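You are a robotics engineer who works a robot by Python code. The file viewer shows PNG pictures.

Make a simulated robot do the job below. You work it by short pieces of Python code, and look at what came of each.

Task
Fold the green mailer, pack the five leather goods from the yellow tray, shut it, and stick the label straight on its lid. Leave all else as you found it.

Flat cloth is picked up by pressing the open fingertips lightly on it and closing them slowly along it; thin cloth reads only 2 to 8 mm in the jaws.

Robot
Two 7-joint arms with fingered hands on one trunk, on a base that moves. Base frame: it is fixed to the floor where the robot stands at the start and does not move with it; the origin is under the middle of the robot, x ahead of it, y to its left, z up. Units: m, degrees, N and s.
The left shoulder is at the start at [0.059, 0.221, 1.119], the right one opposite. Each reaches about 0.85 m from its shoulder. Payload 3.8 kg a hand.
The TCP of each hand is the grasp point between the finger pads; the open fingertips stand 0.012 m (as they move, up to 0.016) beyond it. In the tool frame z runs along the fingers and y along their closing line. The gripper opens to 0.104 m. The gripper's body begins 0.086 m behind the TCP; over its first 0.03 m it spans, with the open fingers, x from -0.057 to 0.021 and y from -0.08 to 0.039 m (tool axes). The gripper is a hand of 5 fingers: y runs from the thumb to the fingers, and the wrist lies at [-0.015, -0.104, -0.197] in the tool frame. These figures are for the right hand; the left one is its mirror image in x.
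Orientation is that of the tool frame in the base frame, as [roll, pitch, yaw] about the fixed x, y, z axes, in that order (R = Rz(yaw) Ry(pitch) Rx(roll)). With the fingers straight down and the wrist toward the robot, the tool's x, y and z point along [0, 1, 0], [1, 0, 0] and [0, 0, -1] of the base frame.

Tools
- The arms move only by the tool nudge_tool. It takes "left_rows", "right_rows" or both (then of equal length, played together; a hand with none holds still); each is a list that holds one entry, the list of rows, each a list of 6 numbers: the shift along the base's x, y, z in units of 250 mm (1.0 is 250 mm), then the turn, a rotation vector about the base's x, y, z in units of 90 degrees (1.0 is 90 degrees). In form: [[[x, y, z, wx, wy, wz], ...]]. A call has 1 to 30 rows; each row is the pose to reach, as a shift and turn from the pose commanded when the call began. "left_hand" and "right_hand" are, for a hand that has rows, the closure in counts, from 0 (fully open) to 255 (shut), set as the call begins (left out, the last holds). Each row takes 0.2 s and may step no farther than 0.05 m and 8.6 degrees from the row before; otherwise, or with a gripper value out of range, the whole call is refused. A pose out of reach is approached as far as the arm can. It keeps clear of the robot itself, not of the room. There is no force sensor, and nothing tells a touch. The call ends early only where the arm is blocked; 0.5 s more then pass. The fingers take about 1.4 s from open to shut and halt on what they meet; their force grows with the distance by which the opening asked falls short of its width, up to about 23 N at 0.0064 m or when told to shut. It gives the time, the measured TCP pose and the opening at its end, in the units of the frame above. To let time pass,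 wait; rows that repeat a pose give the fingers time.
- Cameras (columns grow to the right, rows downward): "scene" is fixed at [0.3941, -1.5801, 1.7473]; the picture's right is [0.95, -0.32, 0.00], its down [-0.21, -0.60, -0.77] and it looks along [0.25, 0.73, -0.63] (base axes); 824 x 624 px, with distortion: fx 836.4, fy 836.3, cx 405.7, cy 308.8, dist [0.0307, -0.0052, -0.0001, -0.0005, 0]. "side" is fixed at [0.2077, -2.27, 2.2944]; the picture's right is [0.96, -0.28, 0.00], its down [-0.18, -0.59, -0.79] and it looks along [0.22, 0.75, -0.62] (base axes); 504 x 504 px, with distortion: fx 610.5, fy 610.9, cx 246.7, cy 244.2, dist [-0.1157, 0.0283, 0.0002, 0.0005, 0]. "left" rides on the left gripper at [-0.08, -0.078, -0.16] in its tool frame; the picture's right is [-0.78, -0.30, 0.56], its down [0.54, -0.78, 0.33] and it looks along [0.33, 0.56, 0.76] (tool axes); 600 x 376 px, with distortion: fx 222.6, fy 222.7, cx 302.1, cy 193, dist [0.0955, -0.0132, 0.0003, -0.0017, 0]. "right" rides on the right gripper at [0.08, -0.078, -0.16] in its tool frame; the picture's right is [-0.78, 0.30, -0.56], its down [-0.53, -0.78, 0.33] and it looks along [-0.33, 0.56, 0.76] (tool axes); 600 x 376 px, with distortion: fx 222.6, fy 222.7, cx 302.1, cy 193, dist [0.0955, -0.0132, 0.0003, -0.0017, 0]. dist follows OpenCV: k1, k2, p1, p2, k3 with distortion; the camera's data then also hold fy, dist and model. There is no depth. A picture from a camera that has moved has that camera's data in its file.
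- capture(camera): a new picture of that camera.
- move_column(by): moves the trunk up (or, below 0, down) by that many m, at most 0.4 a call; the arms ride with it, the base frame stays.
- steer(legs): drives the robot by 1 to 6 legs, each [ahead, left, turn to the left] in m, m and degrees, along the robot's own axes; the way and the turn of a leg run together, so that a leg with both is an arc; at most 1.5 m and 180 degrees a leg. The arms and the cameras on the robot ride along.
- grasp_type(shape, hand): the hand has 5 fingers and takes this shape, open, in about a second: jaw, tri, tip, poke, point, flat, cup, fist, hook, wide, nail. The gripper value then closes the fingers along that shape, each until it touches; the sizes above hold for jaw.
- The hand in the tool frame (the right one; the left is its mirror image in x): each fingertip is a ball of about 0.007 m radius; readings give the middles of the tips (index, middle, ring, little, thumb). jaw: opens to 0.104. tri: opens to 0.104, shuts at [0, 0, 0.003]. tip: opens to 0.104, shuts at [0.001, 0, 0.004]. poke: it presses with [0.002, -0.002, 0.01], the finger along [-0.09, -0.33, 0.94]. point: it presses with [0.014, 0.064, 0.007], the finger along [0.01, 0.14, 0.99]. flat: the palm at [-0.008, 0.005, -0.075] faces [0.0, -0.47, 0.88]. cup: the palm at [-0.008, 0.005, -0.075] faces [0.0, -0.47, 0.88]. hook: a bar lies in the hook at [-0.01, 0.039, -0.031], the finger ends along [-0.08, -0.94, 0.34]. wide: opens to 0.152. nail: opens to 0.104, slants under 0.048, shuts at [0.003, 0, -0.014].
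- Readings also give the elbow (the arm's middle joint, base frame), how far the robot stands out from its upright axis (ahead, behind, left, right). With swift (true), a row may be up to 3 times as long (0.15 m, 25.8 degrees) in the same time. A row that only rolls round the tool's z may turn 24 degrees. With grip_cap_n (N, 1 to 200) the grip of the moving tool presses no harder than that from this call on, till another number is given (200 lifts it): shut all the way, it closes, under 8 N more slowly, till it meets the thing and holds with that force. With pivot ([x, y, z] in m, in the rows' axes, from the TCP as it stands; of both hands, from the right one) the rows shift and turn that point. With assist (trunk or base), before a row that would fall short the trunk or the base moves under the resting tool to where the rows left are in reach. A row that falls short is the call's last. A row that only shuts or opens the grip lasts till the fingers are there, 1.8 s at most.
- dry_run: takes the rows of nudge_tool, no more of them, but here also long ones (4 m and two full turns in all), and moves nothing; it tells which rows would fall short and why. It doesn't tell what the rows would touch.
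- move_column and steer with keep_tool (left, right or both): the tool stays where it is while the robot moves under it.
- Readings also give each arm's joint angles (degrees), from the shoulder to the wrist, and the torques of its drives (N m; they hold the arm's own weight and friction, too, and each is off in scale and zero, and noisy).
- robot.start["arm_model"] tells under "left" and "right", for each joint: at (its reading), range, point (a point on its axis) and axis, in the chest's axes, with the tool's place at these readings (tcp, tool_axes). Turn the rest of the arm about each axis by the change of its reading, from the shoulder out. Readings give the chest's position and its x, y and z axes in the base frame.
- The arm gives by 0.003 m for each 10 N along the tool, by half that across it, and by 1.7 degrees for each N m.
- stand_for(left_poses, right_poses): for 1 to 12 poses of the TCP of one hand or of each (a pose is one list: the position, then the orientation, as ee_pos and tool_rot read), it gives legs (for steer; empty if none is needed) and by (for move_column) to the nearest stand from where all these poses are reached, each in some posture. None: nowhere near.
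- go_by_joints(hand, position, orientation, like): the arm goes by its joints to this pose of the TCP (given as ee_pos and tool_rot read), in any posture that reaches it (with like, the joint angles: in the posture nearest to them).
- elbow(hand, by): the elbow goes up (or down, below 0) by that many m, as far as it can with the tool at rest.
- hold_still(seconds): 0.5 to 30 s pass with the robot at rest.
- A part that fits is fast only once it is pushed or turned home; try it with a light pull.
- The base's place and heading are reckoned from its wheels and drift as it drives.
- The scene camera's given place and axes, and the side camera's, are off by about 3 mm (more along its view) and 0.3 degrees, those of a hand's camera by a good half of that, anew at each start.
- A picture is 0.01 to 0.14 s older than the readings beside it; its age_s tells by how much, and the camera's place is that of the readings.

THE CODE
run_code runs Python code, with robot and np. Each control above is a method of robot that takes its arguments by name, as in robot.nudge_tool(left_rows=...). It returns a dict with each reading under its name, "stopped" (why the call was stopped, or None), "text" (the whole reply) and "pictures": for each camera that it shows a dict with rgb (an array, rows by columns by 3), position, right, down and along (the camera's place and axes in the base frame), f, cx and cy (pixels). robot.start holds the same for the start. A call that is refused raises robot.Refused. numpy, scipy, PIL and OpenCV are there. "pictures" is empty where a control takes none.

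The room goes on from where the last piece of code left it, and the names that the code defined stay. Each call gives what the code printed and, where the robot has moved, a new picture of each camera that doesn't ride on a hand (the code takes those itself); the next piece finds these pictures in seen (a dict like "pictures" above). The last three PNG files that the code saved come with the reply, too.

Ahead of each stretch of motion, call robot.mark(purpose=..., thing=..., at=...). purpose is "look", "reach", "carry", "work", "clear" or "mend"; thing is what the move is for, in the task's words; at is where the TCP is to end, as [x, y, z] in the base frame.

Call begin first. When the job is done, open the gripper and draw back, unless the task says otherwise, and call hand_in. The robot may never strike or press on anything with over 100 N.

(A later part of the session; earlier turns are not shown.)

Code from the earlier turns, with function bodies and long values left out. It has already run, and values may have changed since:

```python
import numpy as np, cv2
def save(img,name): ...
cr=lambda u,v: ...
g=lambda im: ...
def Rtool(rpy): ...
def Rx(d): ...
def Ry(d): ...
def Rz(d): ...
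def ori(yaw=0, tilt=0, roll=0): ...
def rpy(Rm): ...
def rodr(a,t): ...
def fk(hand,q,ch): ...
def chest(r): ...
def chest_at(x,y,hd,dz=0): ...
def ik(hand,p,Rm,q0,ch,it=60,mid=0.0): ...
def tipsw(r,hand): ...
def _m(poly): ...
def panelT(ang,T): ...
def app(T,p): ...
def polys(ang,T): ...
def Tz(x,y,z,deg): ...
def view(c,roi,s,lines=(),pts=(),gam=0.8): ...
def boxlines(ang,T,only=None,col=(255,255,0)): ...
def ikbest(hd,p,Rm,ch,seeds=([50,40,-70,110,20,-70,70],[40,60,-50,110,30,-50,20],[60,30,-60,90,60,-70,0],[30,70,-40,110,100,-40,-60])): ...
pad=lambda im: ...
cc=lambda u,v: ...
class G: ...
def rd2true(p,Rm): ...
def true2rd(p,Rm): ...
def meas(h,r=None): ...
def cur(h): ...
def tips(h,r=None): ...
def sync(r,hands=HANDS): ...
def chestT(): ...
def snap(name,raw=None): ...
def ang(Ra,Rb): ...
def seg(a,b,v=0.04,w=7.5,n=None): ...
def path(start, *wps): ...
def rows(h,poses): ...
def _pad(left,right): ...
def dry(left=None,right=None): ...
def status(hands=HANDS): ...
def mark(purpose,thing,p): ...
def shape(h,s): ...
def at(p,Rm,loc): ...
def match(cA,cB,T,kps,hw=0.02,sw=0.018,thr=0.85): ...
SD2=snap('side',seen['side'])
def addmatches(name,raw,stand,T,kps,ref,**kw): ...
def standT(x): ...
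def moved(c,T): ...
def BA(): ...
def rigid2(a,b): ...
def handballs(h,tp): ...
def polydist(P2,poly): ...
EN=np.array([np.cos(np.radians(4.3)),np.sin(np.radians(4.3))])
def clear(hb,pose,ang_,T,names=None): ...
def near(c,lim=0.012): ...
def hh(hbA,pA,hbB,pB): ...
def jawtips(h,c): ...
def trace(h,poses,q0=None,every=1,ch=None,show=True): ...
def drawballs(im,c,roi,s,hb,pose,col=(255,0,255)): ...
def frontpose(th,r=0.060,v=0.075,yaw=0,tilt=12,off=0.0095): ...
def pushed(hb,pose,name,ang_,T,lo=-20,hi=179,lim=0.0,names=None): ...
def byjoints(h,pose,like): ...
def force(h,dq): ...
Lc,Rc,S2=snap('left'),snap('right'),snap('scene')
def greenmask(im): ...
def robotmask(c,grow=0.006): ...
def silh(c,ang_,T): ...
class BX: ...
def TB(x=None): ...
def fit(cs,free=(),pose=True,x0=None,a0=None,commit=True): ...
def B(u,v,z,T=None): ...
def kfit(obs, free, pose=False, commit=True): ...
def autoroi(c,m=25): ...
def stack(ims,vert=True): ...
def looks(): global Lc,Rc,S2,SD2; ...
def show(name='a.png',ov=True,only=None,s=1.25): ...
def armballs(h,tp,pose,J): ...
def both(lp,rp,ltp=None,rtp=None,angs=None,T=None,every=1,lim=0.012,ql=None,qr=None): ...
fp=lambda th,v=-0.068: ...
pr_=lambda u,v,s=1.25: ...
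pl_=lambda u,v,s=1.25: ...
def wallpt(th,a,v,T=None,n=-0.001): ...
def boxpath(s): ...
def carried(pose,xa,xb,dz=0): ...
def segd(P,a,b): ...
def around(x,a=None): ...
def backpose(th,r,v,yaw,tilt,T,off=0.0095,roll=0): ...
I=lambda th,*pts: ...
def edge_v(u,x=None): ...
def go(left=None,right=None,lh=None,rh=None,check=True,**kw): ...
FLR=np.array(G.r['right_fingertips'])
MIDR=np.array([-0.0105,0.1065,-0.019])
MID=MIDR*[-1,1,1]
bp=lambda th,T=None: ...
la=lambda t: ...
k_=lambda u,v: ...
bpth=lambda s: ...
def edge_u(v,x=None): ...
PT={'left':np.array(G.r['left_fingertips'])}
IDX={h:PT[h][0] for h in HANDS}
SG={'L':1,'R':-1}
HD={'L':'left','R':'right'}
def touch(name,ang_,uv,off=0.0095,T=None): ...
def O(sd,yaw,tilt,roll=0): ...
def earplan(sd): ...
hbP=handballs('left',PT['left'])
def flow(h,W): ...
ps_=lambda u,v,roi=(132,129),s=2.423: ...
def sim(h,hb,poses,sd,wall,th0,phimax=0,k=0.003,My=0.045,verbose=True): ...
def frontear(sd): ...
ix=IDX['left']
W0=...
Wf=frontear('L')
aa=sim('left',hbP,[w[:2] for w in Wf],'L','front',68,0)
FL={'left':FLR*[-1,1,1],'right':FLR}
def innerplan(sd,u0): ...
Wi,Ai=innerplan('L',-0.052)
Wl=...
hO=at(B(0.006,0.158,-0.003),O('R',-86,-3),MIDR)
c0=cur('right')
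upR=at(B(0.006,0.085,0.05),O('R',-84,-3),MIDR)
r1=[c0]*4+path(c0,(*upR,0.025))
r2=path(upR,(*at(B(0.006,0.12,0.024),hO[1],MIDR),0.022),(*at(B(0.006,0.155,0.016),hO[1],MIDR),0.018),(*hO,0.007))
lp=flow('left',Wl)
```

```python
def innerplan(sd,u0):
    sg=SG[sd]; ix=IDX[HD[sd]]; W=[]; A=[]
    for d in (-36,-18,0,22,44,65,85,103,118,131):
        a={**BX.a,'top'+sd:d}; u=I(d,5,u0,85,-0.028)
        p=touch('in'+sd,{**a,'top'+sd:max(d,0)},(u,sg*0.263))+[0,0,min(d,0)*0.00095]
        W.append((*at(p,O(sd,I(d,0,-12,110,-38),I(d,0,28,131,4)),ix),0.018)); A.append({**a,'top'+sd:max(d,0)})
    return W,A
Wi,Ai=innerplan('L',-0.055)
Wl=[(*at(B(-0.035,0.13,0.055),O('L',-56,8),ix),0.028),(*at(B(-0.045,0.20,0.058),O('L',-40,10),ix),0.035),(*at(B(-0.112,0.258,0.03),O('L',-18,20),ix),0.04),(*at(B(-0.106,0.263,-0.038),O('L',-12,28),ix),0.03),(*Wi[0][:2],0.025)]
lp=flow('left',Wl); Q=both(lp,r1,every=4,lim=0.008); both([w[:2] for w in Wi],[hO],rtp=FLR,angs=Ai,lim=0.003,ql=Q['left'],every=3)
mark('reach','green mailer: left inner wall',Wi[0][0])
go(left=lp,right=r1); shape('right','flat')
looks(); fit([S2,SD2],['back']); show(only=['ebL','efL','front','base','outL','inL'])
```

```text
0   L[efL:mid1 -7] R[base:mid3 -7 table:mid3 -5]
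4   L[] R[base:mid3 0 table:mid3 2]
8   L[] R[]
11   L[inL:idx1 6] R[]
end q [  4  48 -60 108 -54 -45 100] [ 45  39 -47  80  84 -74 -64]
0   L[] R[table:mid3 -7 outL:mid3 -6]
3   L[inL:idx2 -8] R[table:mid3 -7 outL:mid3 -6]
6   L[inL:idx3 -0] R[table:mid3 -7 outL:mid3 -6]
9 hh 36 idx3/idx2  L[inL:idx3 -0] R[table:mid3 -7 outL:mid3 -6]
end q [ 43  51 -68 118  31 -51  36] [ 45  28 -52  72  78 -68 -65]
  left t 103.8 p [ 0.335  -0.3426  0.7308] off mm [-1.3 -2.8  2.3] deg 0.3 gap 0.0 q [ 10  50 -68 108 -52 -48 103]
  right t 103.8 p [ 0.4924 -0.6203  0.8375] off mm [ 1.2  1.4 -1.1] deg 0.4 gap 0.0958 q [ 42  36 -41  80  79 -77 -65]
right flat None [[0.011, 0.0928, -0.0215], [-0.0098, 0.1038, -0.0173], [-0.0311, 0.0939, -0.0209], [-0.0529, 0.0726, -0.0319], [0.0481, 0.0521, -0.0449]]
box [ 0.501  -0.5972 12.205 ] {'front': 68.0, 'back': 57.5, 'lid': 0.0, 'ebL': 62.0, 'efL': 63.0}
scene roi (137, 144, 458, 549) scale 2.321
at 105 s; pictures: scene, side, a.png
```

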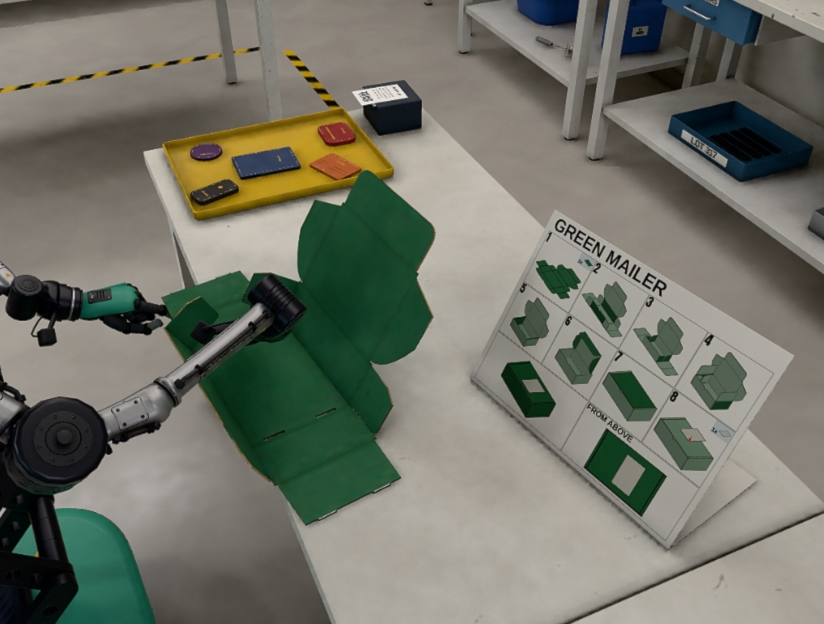

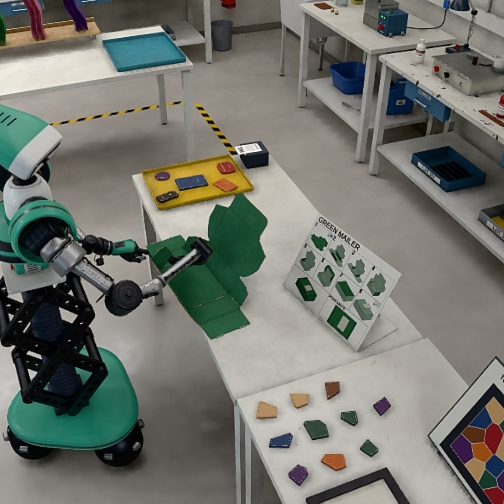

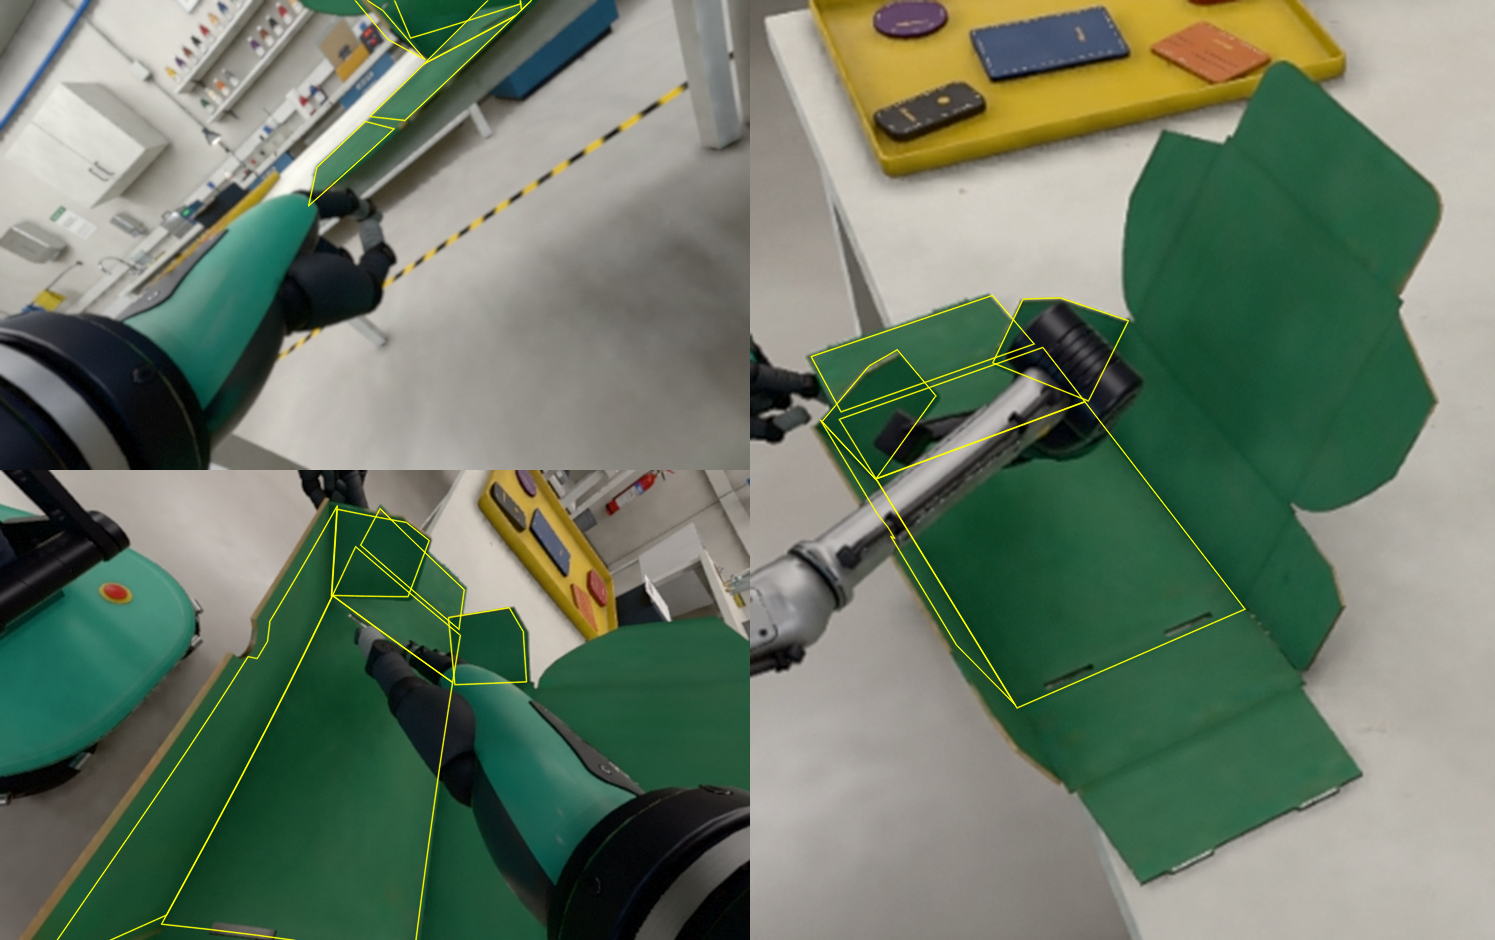

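```python
BX.a['front']=65
mark('work','green mailer: left inner wall',Wi[-1][0])
go(right=r2)
go(left=flow('left',Wi[1:]))
looks(); BX.a.update(topL=128); fit([S2,SD2],['back']); show(only=['ebL','efL','base','outL','inL']); status(['right']); print(np.round(app(np.linalg.inv(TB()),tips('left'))[0],4),np.round(app(np.linalg.inv(TB()),tips('right'))[:3],4))
```

```text
right t 106.6 p [ 0.4812 -0.5491  0.7885] off mm [1.9 1.3 2.9] deg 1.4 gap 0.0001 q [ 42  26 -46  72  75 -71 -66]
  left t 109.1 p [ 0.3842 -0.4005  0.8523] off mm [-3.1 -2.6  3.4] deg 0.4 gap 0.0 q [ 50  53 -76 119  31 -49  41]
box [ 0.5035 -0.5962 12.205 ] {'front': 65.0, 'back': 57.5, 'lid': 0.0, 'ebL': 62.0, 'efL': 63.0, 'topL': 128.0}
scene roi (141, 143, 459, 548) scale 2.321
  right t 109.1 p [ 0.4813 -0.5473  0.7894] off mm [2.  3.1 3.8] deg 1.9 gap 0.0001 q [ 41  26 -46  72  75 -70 -66]
[-0.0334  0.1664  0.0547] [[-0.0161  0.1508  0.01  ]
 [ 0.0067  0.1583  0.0042]
 [ 0.028   0.1474  0.0097]]
at 109 s; pictures: scene, side, a.png
```

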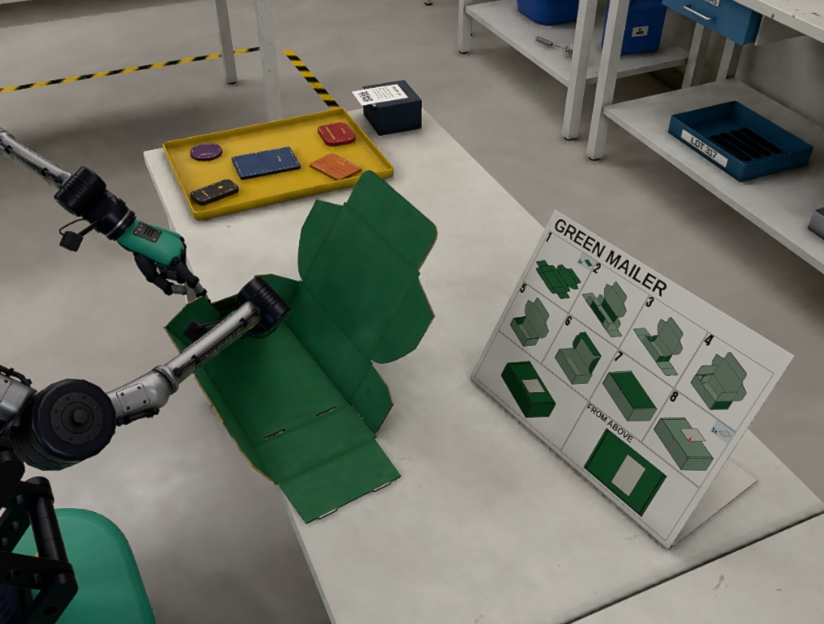

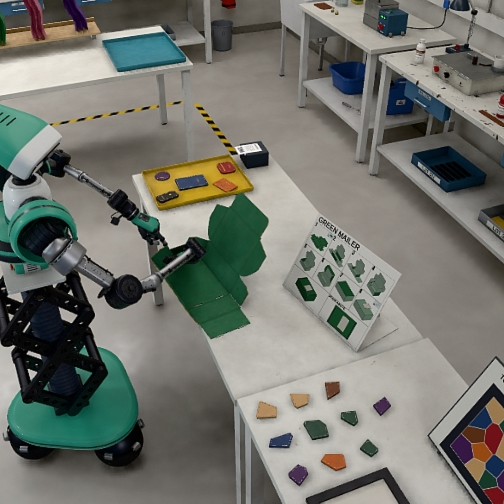

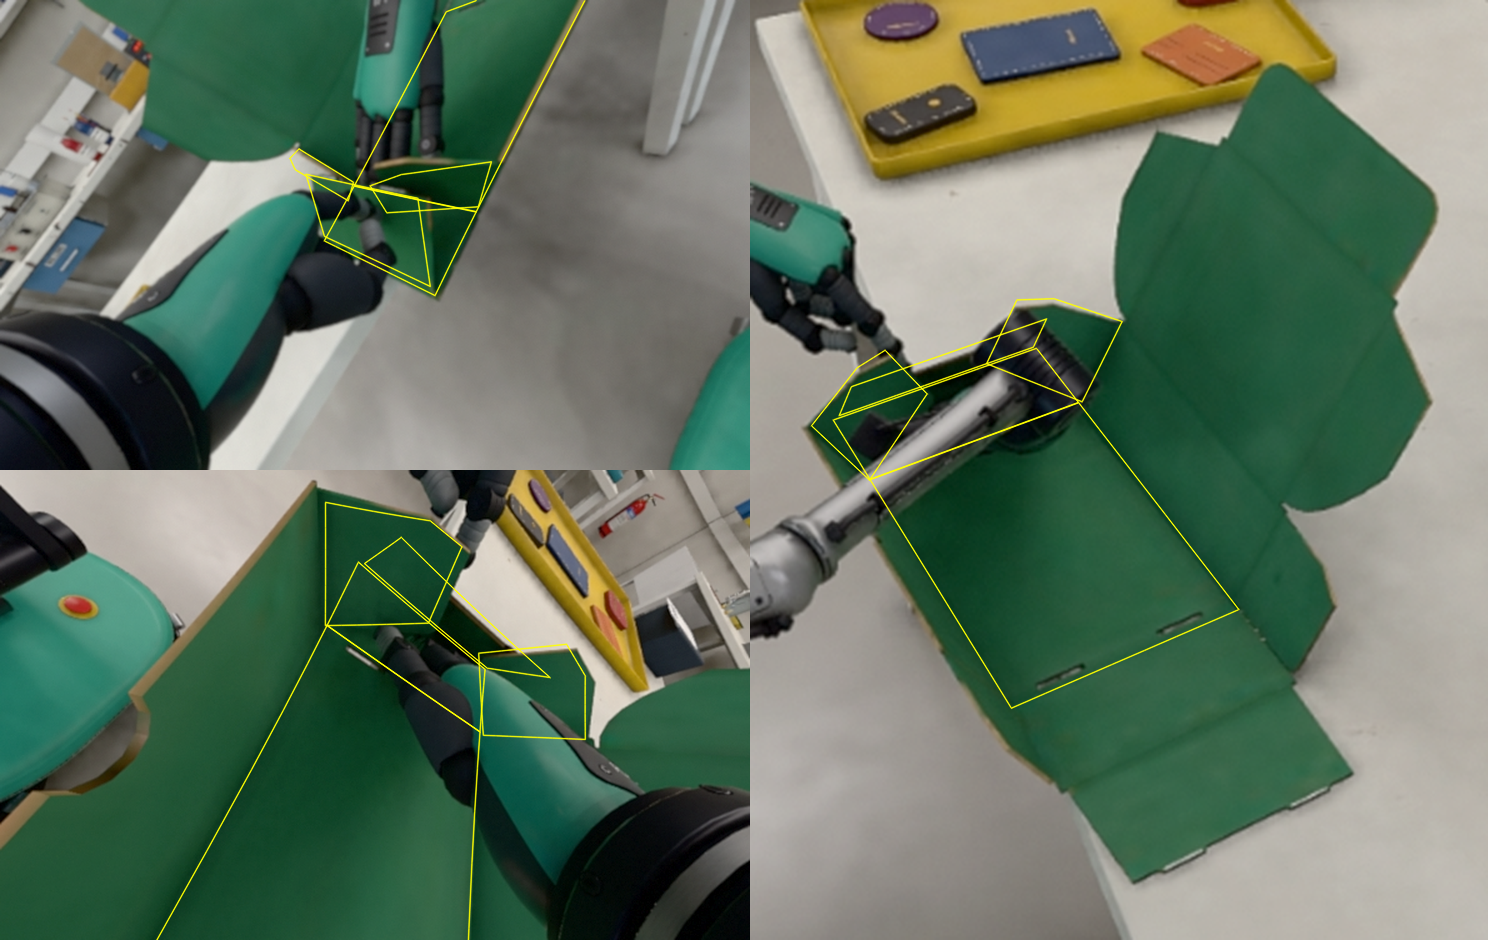

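```python
BX.a.update(topL=64,front=64)
def outerplan(sd,u0,gmax=104):
    sg=SG[sd]; ix=IDX[HD[sd]]; W=[]; A=[]
    for d in (-36,-18,0,18,36,54,70,84,95,gmax):
        a={**BX.a,'out'+sd:max(d,0)}; u=I(d,5,u0,70,-0.02)
        p=touch('out'+sd,a,(u,sg*0.187))+[0,0,min(d,0)*0.00095]
        W.append((*at(p,O(sd,I(d,0,-12,40,-28,90,-48),I(d,0,28,100,10)),ix),0.016)); A.append(a)
    return W,A
Wo,Ao=outerplan('L',-0.060)
Wl=[(*Wi[7][:2],0.03),(*Wi[5][:2],0.03),(*at(B(-0.075,0.255,0.035),O('L',-22,18),ix),0.035),(*at(B(-0.112,0.225,0.005),O('L',-14,26),ix),0.035),(*at(B(-0.106,0.192,-0.04),O('L',-12,28),ix),0.03),(*Wo[0][:2],0.025)]
lp=flow('left',Wl); c0=cur('right')
hB=at(B(0.008,0.025,-0.004),O('R',-84,2),MIDR)
rp=[c0]*4+path(c0,(*at(B(0.006,0.152,0.018),c0[1],MIDR),0.012),(*at(B(0.008,0.03,0.018),hB[1],MIDR),0.035),(*hB,0.008))
print(len(lp),len(rp)); Q=both(lp,rp,every=2,lim=0.008); both([w[:2] for w in Wo],[hB],angs=Ao,lim=0.005,ql=Q['left'])
```

```text
10 13
0   L[inL:mid1 -2] R[table:mid3 -7 outL:mid3 -6 base:lit3 6]
2   L[inL:idx2 2] R[table:mid3 -7 outL:mid3 -6 base:lit3 6]
4   L[] R[outL:mid3 0 table:mid3 2]
6   L[] R[]
8   L[] R[]
10   L[] R[base:mid3 3 table:mid3 5]
12   L[] R[table:mid3 -7 base:mid3 -7]
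end q [  6  36 -63 104 -52 -49  91] [ 41  37 -43  63  90 -72 -84]
0   L[] R[table:mid3 -7 base:mid3 -7]
1   L[outL:idx2 -3 topL:idx1 4] R[table:mid3 -7 base:mid3 -7]
2   L[outL:idx2 -8 topL:idx2 5] R[table:mid3 -7 base:mid3 -7]
3   L[outL:idx2 -8 inL:idx1 -6 topL:idx1 -4] R[table:mid3 -7 base:mid3 -7]
4   L[outL:idx2 -8 topL:idx2 -8 inL:idx2 -5] R[table:mid3 -7 base:mid3 -7]
5   L[outL:idx2 -4 topL:idx2 -3 efL:idx3 2 inL:idx2 3] R[table:mid3 -7 base:mid3 -7]
6   L[outL:idx3 -1 topL:idx2 3 efL:idx2 3] R[table:mid3 -7 base:mid3 -7]
7   L[efL:th3 -1 outL:idx3 -1] R[table:mid3 -7 base:mid3 -7]
8   L[efL:th3 -6 outL:idx3 -1] R[table:mid3 -7 base:mid3 -7]
9   L[efL:th3 -7 outL:idx3 -1] R[table:mid3 -7 base:mid3 -7]
end q [ 50  47 -75 111  37 -40  28] [ 40  36 -41  63  89 -73 -84]
at 109 s; pictures: none, as the robot has not moved
```

```python
mark('reach','green mailer: left side wall',Wo[0][0])
go(left=lp,right=rp)
looks(); fit([S2,SD2],['back','topL']); show(only=['ebL','efL','base','outL','inL'])
save(stack([view(S2,(150,250,290,350),6,gam=0.6),view(Lc,(230,0,480,170),3.5,gam=0.6)],False),'b.png')
```

```text
left t 112.2 p [ 0.3496 -0.4135  0.731 ] off mm [-0.2 -0.9  2.5] deg 0.3 gap 0.0961 q [ 14  39 -72 104 -50 -54  96]
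  right t 112.2 p [ 0.5067 -0.6765  0.7794] off mm [-0.3 -0.2  4.1] deg 1.2 gap 0.0001 q [ 38  36 -38  64  88 -74 -85]
box [ 0.506  -0.6032 12.555 ] {'front': 64.0, 'back': 57.0, 'lid': 0.0, 'ebL': 62.0, 'efL': 63.0, 'topL': 36.0}
scene roi (138, 145, 464, 551) scale 2.301
at 112 s; pictures: scene, side, a.png, b.png
```

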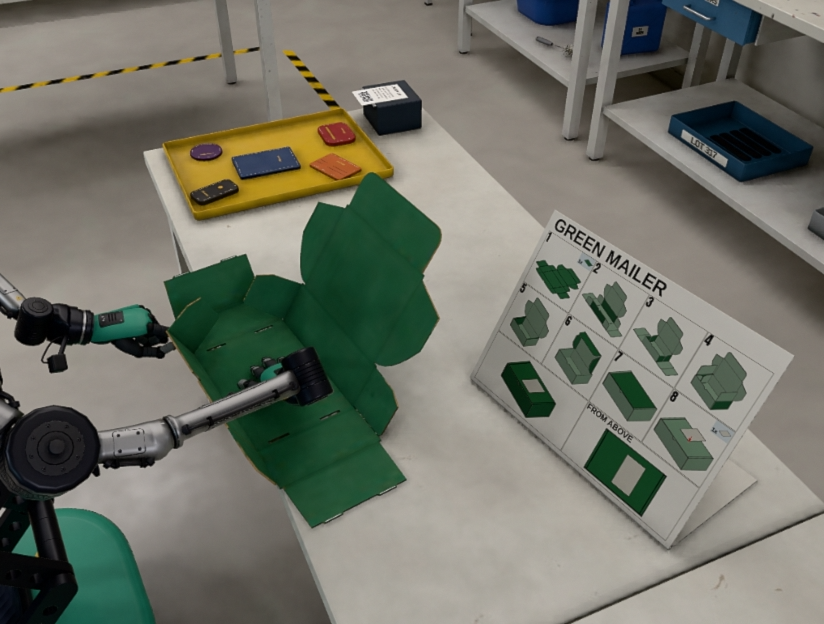

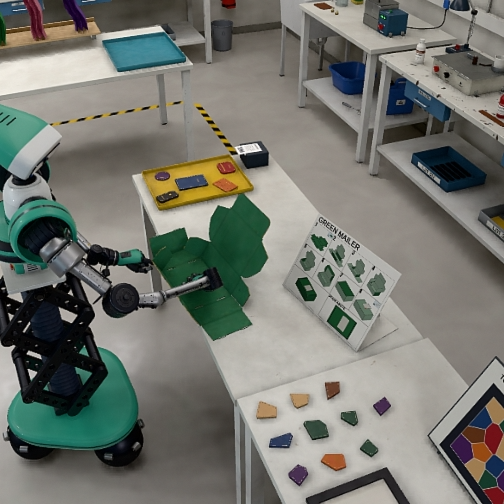

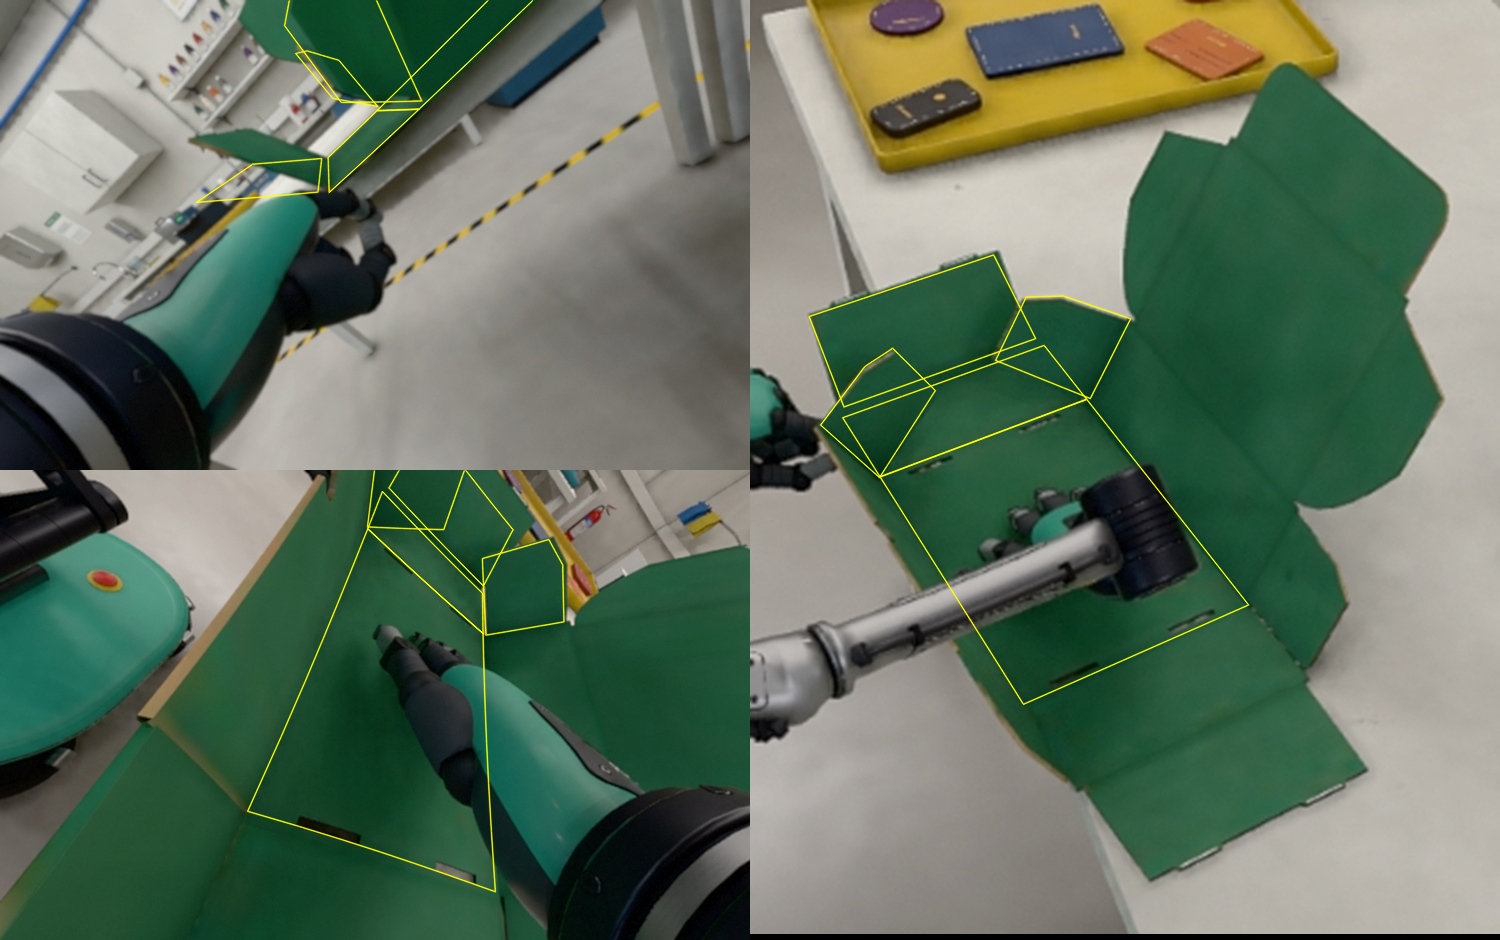

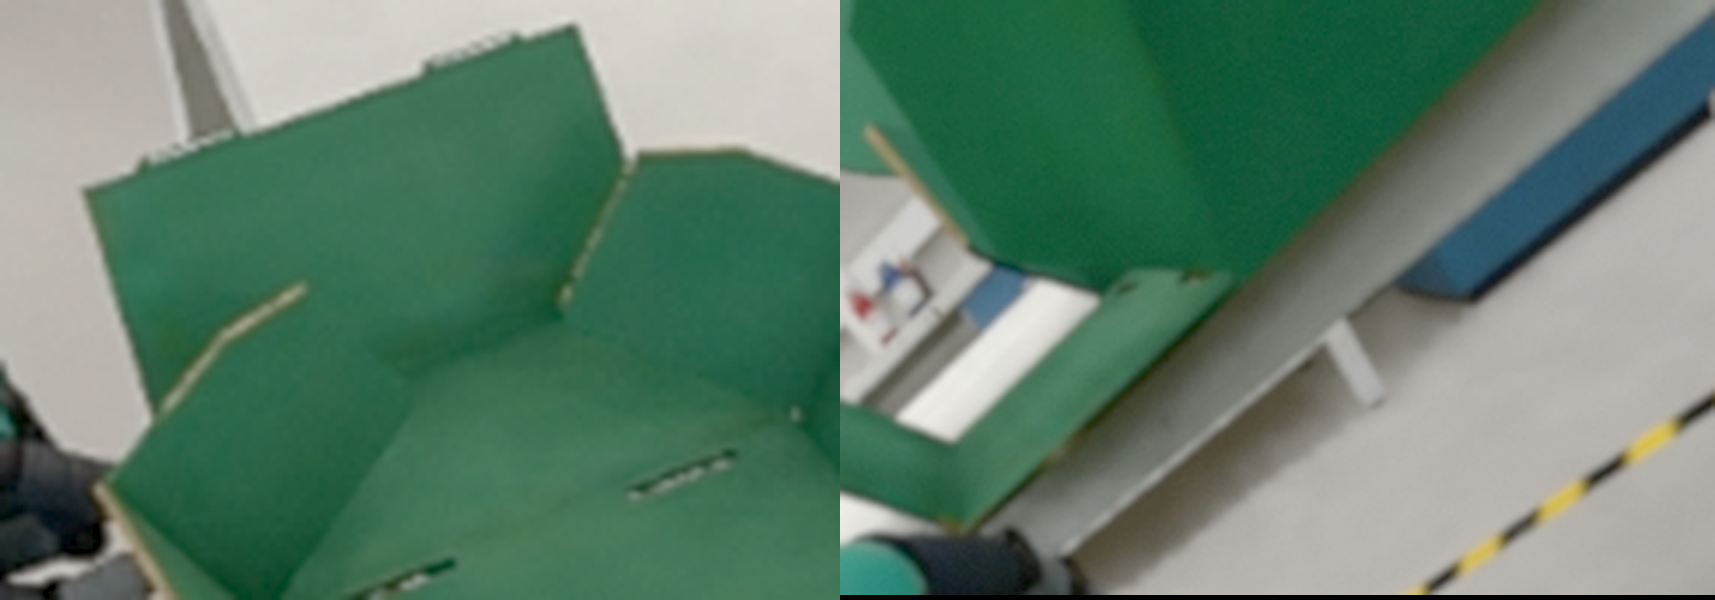

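```python
kfit([(Lc,'inL',(-0.075,0.286),pl_(190,139)),(Lc,'inL',(0.075,0.286),pl_(248,129))],['topL'])
Wo,Ao=outerplan('L',-0.062); print(np.round(app(np.linalg.inv(TB()),tips('left'))[0],4),edge_u(0.187))
mark('work','green mailer: left side wall',Wo[-1][0])
go(left=flow('left',Wo[1:]))
looks(); BX.a.update(outL=100,efL=100,ebL=100); fit([S2,SD2],['back']); show(only=['ebL','efL','base','outL','inL']); print(np.round(app(np.linalg.inv(TB()),tips('left'))[0],4))
```

```text
box [ 0.506  -0.6032 12.555 ] {'front': 64.0, 'back': 57.0, 'lid': 0.0, 'ebL': 62.0, 'efL': 63.0, 'topL': 61.9} res [-1.4  0.7  2.1 -1.2]
[-0.0604  0.1932 -0.0427] -0.028585351984190578
  left t 114.9 p [ 0.4175 -0.4419  0.8545] off mm [-0.2  0.9  2.2] deg 0.2 gap 0.0961 q [ 58  47 -84 112  34 -38  36]
box [ 0.507  -0.6062  8.88  ] {'front': 64.0, 'back': 57.0, 'lid': 0.0, 'ebL': 100.0, 'efL': 100.0, 'topL': 61.9, 'outL': 100.0}
scene roi (146, 149, 467, 556) scale 2.310
[-0.029   0.1247  0.0625]
at 115 s; pictures: scene, side, a.png
```

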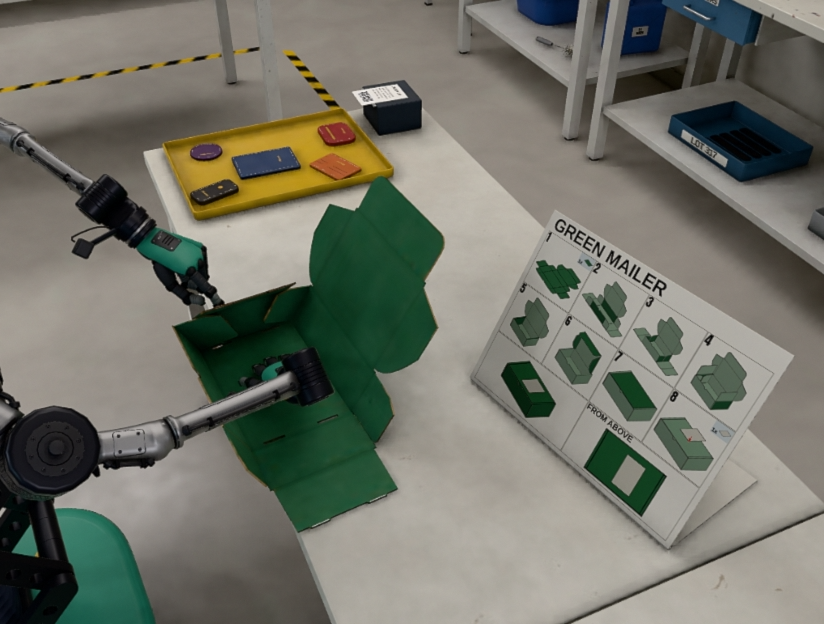

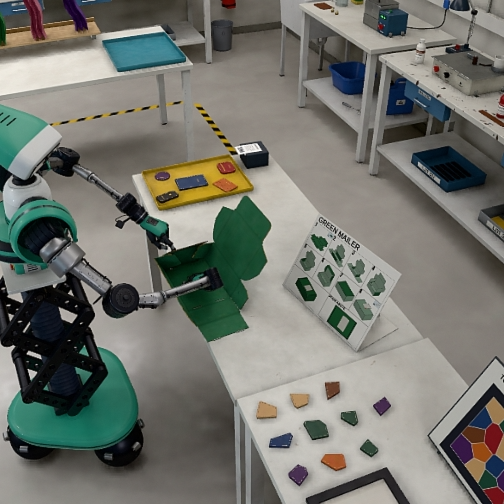

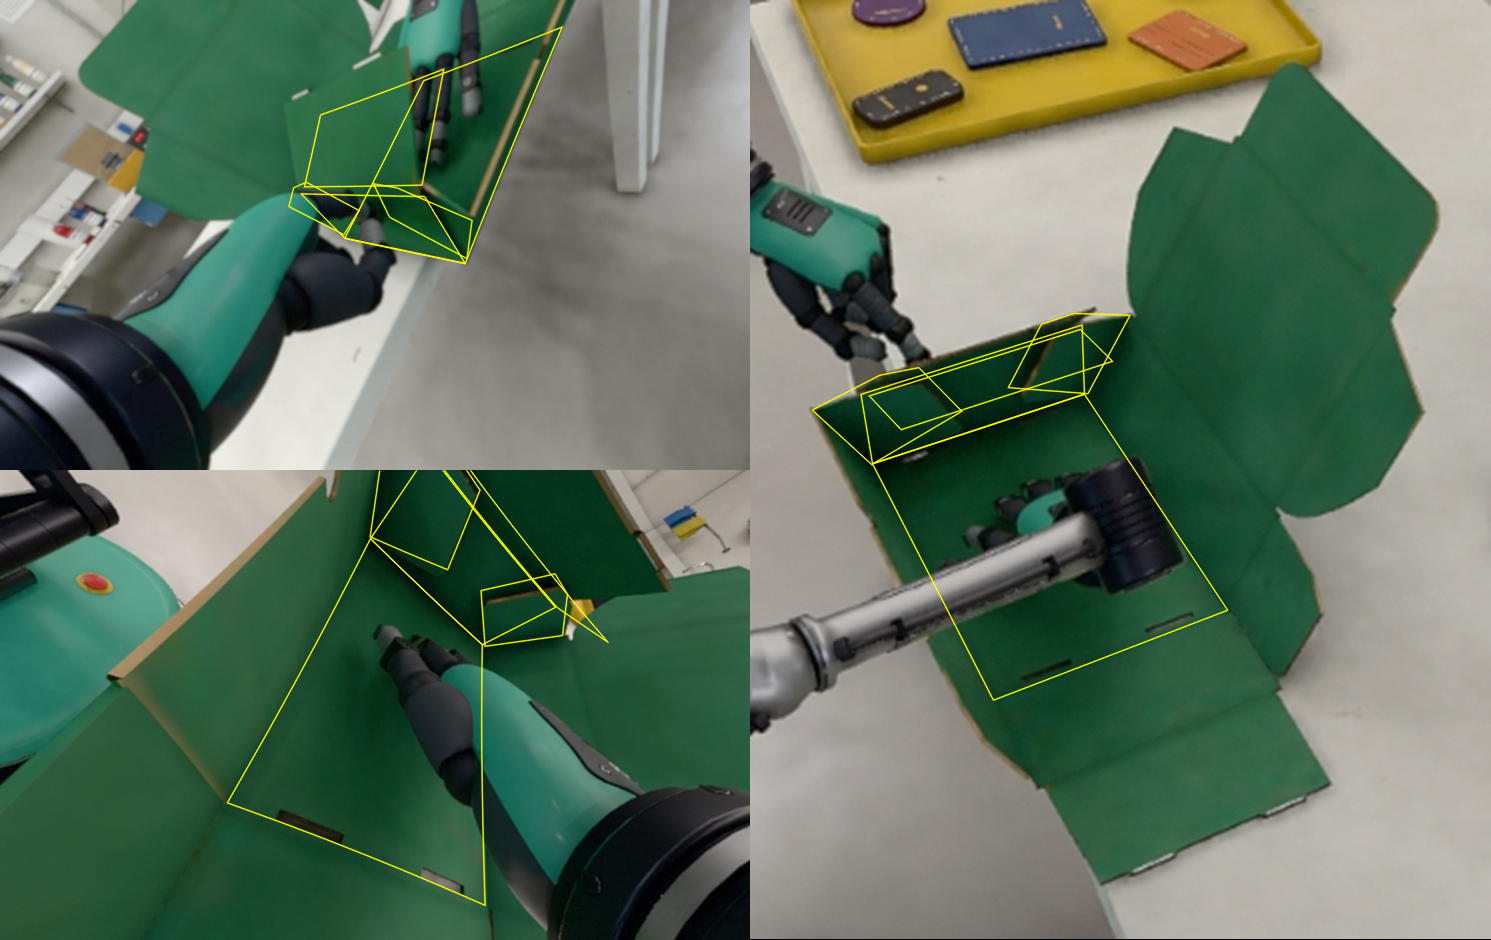

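```python
Wo,Ao=outerplan('L',-0.062); by=BX.x[2]
xb=np.array([0.493,-0.548,2.5]); x0=BX.x.copy()
Wl=[(*Wo[7][:2],0.03),(*Wo[5][:2],0.03),(*at(B(-0.06,0.235,0.045),O('L',-30,14),ix),0.035),(*at(B(-0.12,0.275,0.11),O('L',-32,4),ix),0.04),(*at(B(-0.11,0.24,0.19),O('L',-42,-6),ix),0.04)]
lp=flow('left',Wl); BX.a.update(outL=48,topL=62,efL=66,ebL=64)
both(lp,None,every=2,lim=0.01)
mark('clear','green mailer: left side wall',lp[-1][0])
go(left=lp)
c0=cur('right'); tn=[carried(c0,x0,x0+(xb-x0)*s) for s in (0.15,0.35,0.6,0.82,1)]
mark('carry','green mailer',tn[-1][0])
go(right=tn)
shape('left','flat')
looks(); fit([S2,SD2],['back'],x0=xb); fit([S2,SD2,Lc],['outL','topL'],pose=False); show(only=['ebL','efL','base','outL','inL','inR']); print([round(edge_u(v),3) for v in (0.16,-0.16,-0.27)])
```

```text
0   L[inL:idx1 -10 efL:idx2 3 topL:th3 4] R[table:mid3 -7 base:ring3 -7]
2   L[outL:idx2 0 topL:idx2 0 inL:idx2 5] R[table:mid3 -7 base:ring3 -7]
4   L[] R[table:mid3 -7 base:ring3 -7]
6   L[ j4 lim] R[table:mid3 -7 base:ring3 -7]
8   L[ j4 lim] R[table:mid3 -7 base:ring3 -7]
9   L[] R[table:mid3 -7 base:ring3 -7]
end q [ 60  70 -60 136  70 -68  22] [ 40  36 -41  64  89 -73 -84]
  left t 118.1 p [ 0.315  -0.3393  0.9992] off mm [-1.3  1.1  0.8] deg 0.2 gap 0.0961 q [ 63  70 -62 136  70 -67  23]
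  right t 119.6 p [ 0.4874 -0.6169  0.7801] off mm [2.1 0.9 4.8] deg 2.3 gap 0.0961 q [ 34  35 -38  75  82 -66 -70]
left flat None [[-0.0125, 0.0945, -0.024], [0.0111, 0.0978, -0.0115], [0.0319, 0.092, -0.018], [0.0548, 0.0671, -0.0278], [-0.041, 0.057, -0.0478]]
box [ 0.4965 -0.549   7.575 ] {'front': 64.0, 'back': 56.0, 'lid': 0.0, 'ebL': 64.0, 'efL': 66.0, 'topL': 62.0, 'outL': 48.0}
box [ 0.4965 -0.549   7.575 ] {'front': 64.0, 'back': 56.0, 'lid': 0.0, 'ebL': 64.0, 'efL': 66.0, 'topL': 47.5, 'outL': 46.0}
scene roi (137, 135, 449, 526) scale 2.404
[np.float64(-0.041), np.float64(-0.059), np.float64(-0.065)]
at 121 s; pictures: scene, side, a.png
```

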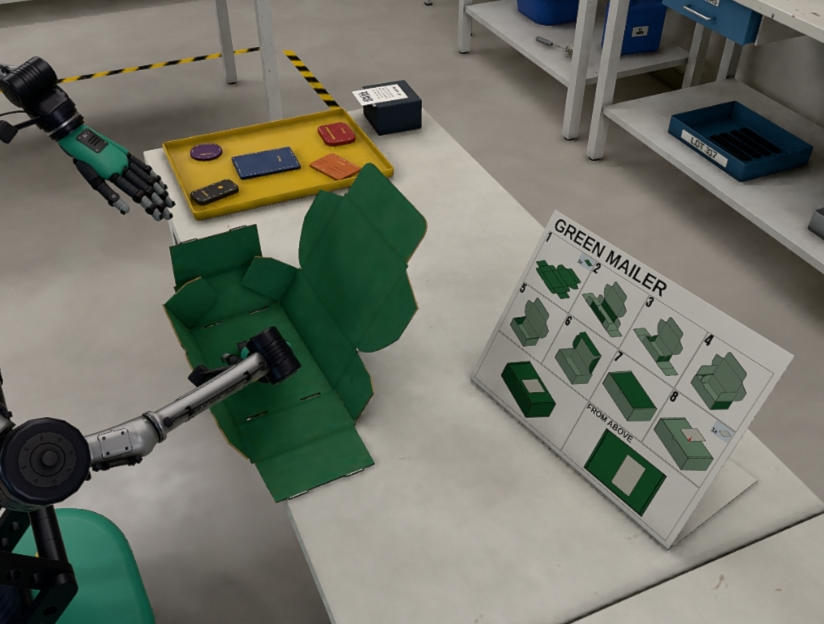

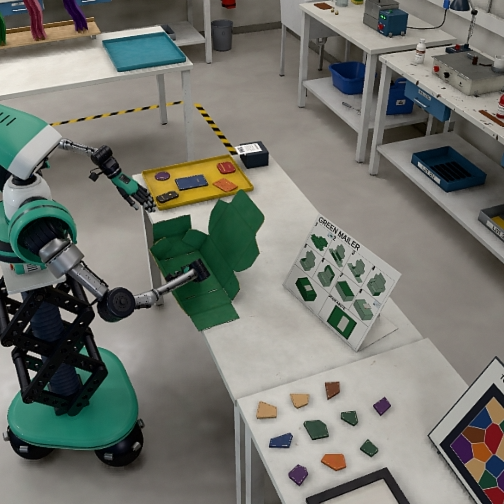

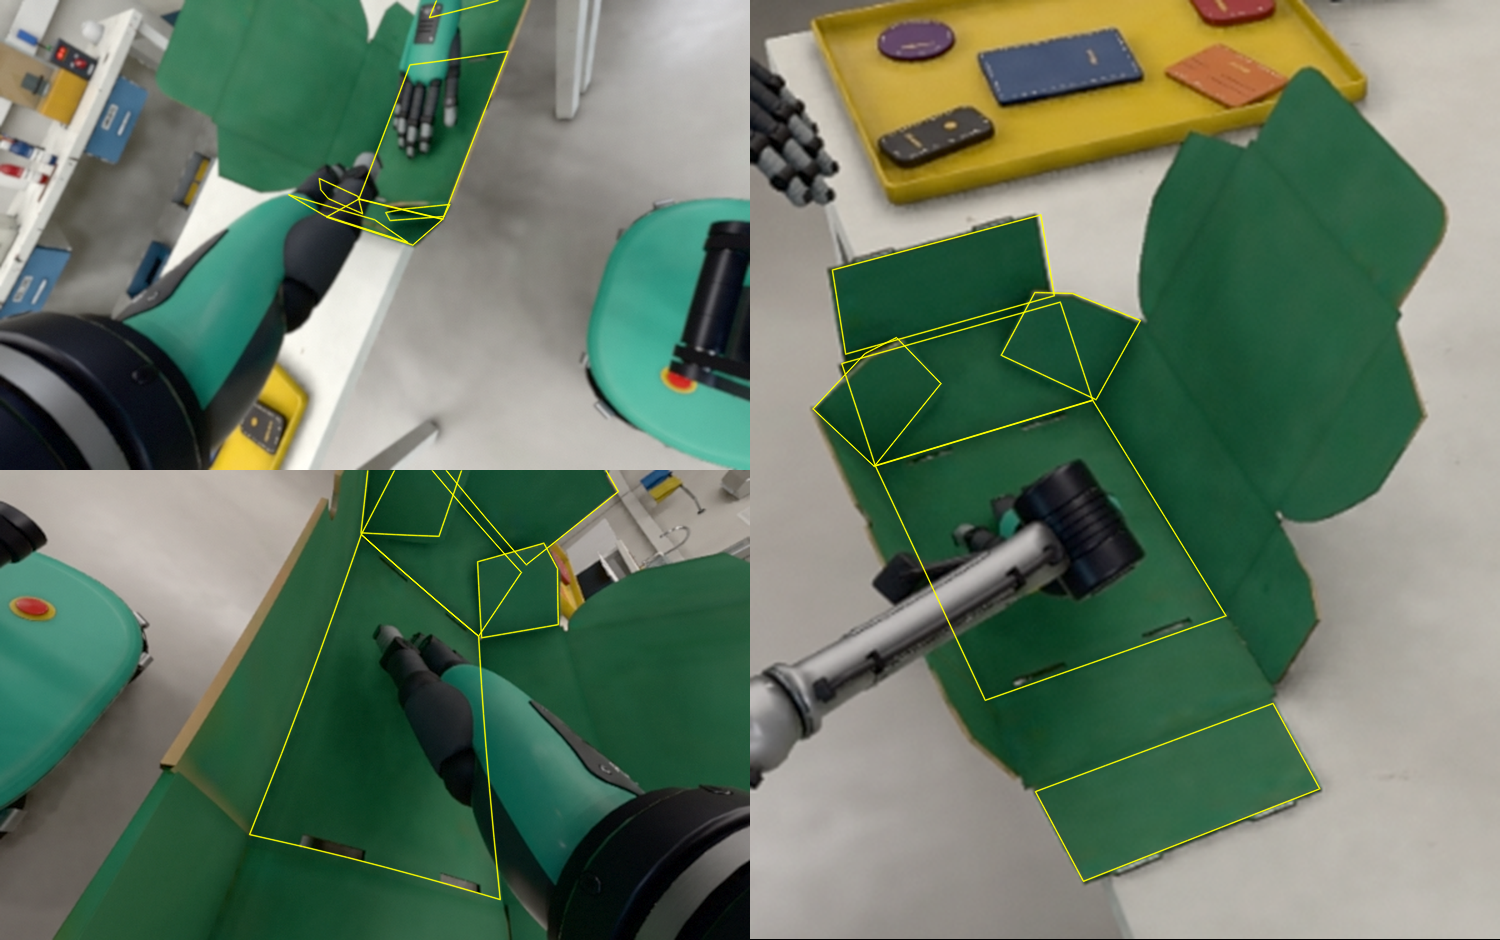

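```python
BX.a.update(outL=46,topL=48,efL=64,ebL=62,back=56,front=64)
ixR=IDX['right']; hbPR=handballs('right',PT['right'])
PP=[((0.135,0.245,0.045),-58,10),((0.134,0.188,0.030),-58,10),((0.105,0.186,0.030),-58,10),((0.075,0.183,0.033),-58,10),((0.048,0.174,0.038),-58,10),((0.030,0.158,0.042),-58,10),((0.027,0.136,0.044),-58,10),((0.038,0.112,0.050),-56,10),((0.057,0.095,0.056),-52,10)]
WbR=[(*at(B(p[0],-p[1],p[2]),O('R',y,t),ixR),0.035 if i<2 else 0.018) for i,(p,y,t) in enumerate(PP)]
aa=sim('right',hbPR,[w[:2] for w in WbR],'R','back',58,0)
for w in WbR[2:7]: print([near(clear(hbPR,w[:2],{**BX.a,'back':t},TB(),['wingR','lid']),0.015) for t in (70,80,92)])
hL=at(B(0.012,0.005,-0.004),O('L',-52,-8),MID); hLu=at(B(0.0,0.02,0.13),O('L',-50,-8),MID)
c0=cur('right'); rp=path(c0,(c0[0]+[0,0,0.03],c0[1],0.02),(*at(B(0.02,-0.12,0.10),O('R',-72,6),MIDR),0.04),(*at(B(0.135,-0.245,0.045),O('R',-58,10),ixR),0.04))
c1=cur('left'); lp=[c1]*1+path(c1,(*hLu,0.04),(*at(B(0.012,0.005,0.02),hL[1],MID),0.03),(*hL,0.009))
print(len(lp),len(rp)); Q=both(lp,rp,ltp=FL['left'],every=1,lim=0.01); both([hL],[w[:2] for w in WbR],ltp=FL['left'],rtp=PT['right'],angs=aa,lim=0.0,ql=Q['left'],qr=Q['right'],every=4)
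```

```text
0 58.0 0.0  | wall+15: 
1 58.0 0.0 ebR:idx2 5 | wall+15: 
2 68.0 14.0 ebR:idx1 0 | wall+15: 
3 62.0 35.0 ebR:idx2 0 | wall+15: 
4 60.0 52.0 ebR:idx2 0 | wall+15: 
5 60.0 69.0 ebR:idx3 0 | wall+15: 
6 58.0 87.0 ebR:idx3 0 | wall+15: 
7 58.0 108.0 ebR:idx3 0 | wall+15: 
8 52.0 126.0 ebR:idx3 0 | wall+15: 
['', '', '']
['', '', '']
['', '', '']
['', '', '']
['', '', '']
12 10
0   L[] R[base:mid3 9]
1   L[] R[]
2   L[] R[]
3   L[] R[]
4   L[] R[]
5   L[] R[]
6   L[] R[]
7   L[] R[]
8   L[] R[]
9   L[base:mid3 6 table:mid3 8] R[ IKERR 0.018 1 j4 lim]
10   L[base:mid3 -3 table:mid3 -1] R[ IKERR 0.018 1 j4 lim]
11   L[table:mid3 -7 base:ring3 -5 inL:wrist 5] R[ IKERR 0.018 1 j4 lim]
end q [ 54  29 -78  91  51 -54   9] [  69   28  -25    4   85  -73 -101]
0   L[table:mid3 -7 base:ring3 -5] R[ IKERR 0.018 1 j4 lim]
4   L[table:mid3 -7 base:ring3 -5] R[]
8   L[table:mid3 -7 base:ring3 -5] R[]
end q [ 51  28 -74  91  50 -56   8] [ 24  41 -19  85  77 -59 -48]
at 121 s; pictures: none, as the robot has not moved
```

```python
c0=cur('right'); d=-0.021*np.r_[EN,0]; BX.x[:2]+=d[:2]*0.95
PP=[((0.118,0.228,0.05),-50,8),((0.135,0.190,0.030),-52,10)]+[(p,-54 if i<2 else y,t) for i,(p,y,t) in enumerate(PP[2:])]
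mk=lambda:[(*at(B(p[0],-p[1],p[2]),O('R',y,t),ixR),0.03 if i<2 else 0.018) for i,(p,y,t) in enumerate(PP)]
WbR=mk(); aa=sim('right',hbPR,[w[:2] for w in WbR[:4]],'R','back',58,0)
hL=at(B(0.018,0.005,-0.004),O('L',-50,-8),MID); hLu=at(B(0.006,0.02,0.13),O('L',-48,-8),MID)
pre=at(B(0.075,-0.235,0.06),O('R',-52,8),ixR)
rp=path(c0,(c0[0]+d,c0[1],0.011),(c0[0]+d+[0,0,0.03],c0[1],0.02),(*at(B(0.02,-0.12,0.10),O('R',-70,6),MIDR),0.04),(*pre,0.04))
c1=cur('left'); lp=[c1]*2+path(c1,(*hLu,0.04),(*at(B(0.018,0.005,0.02),hL[1],MID),0.03),(*hL,0.009))
Q=both(lp,rp,ltp=FL['left'],every=3,lim=0.01); _=trace('right',[w[:2] for w in WbR[:3]],Q['right'])
mark('reach','green mailer: back right ear',pre[0])
go(left=lp,right=rp); shape('right','point')
looks(); fit([S2,SD2],['back']); show(only=['base','inR','ebR','efR']); print([round(edge_u(v),3) for v in (0.16,0,-0.16,-0.27)])
```

```text
0 58.0 0.0  | wall+15: 
1 58.0 0.0 ebR:idx2 5 | wall+15: 
2 72.0 12.0 ebR:idx1 0 | wall+15: 
3 60.0 36.0 ebR:idx2 0 | wall+15: 
0   L[] R[table:mid3 -7 base:ring3 -7]
3   L[] R[]
6   L[] R[]
9   L[] R[]
12   L[table:mid3 -7 base:ring3 -5 inL:wrist 7] R[]
end q [ 53  30 -79  96  47 -55  15] [ 29  52 -20  69  95 -64 -66]
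0 [ 39  44 -24  57  90 -64 -68] err 0.000 0.0 elb [ 0.22 -0.92  1.07] wr [ 0.54 -0.94  1.02]
1 [ 43  38 -25  50  89 -62 -73] err 0.000 0.0 elb [ 0.24 -0.89  1.06] wr [ 0.56 -0.91  1.  ]
2 [ 35  42 -23  60  91 -62 -70] err 0.000 0.0 elb [ 0.21 -0.91  1.05] wr [ 0.54 -0.91  1.  ]
  left t 123.8 p [ 0.408  -0.4799  0.7974] off mm [ 1.1 -1.9  3.4] deg 1.1 gap 0.0 q [ 55  30 -81  96  48 -53  17]
  right t 123.8 p [ 0.561  -0.8334  0.8533] off mm [-1.2  0.9  0.3] deg 0.2 gap 0.0961 q [ 29  52 -21  69  95 -63 -66]
right point None [[0.0144, 0.0659, -0.0013], [-0.0098, -0.0069, -0.0553], [-0.0249, -0.01, -0.0569], [-0.0371, -0.0108, -0.0601], [0.0186, 0.0332, -0.0275]]
box [ 0.4786 -0.554   8.45  ] {'front': 64.0, 'back': 56.0, 'lid': 0.0, 'ebL': 62.0, 'efL': 64.0, 'topL': 48.0, 'outL': 46.0}
scene roi (125, 138, 439, 531) scale 2.389
[np.float64(-0.02), np.float64(-0.032), np.float64(-0.043), np.float64(-0.051)]
at 125 s; pictures: scene, side, a.png
```

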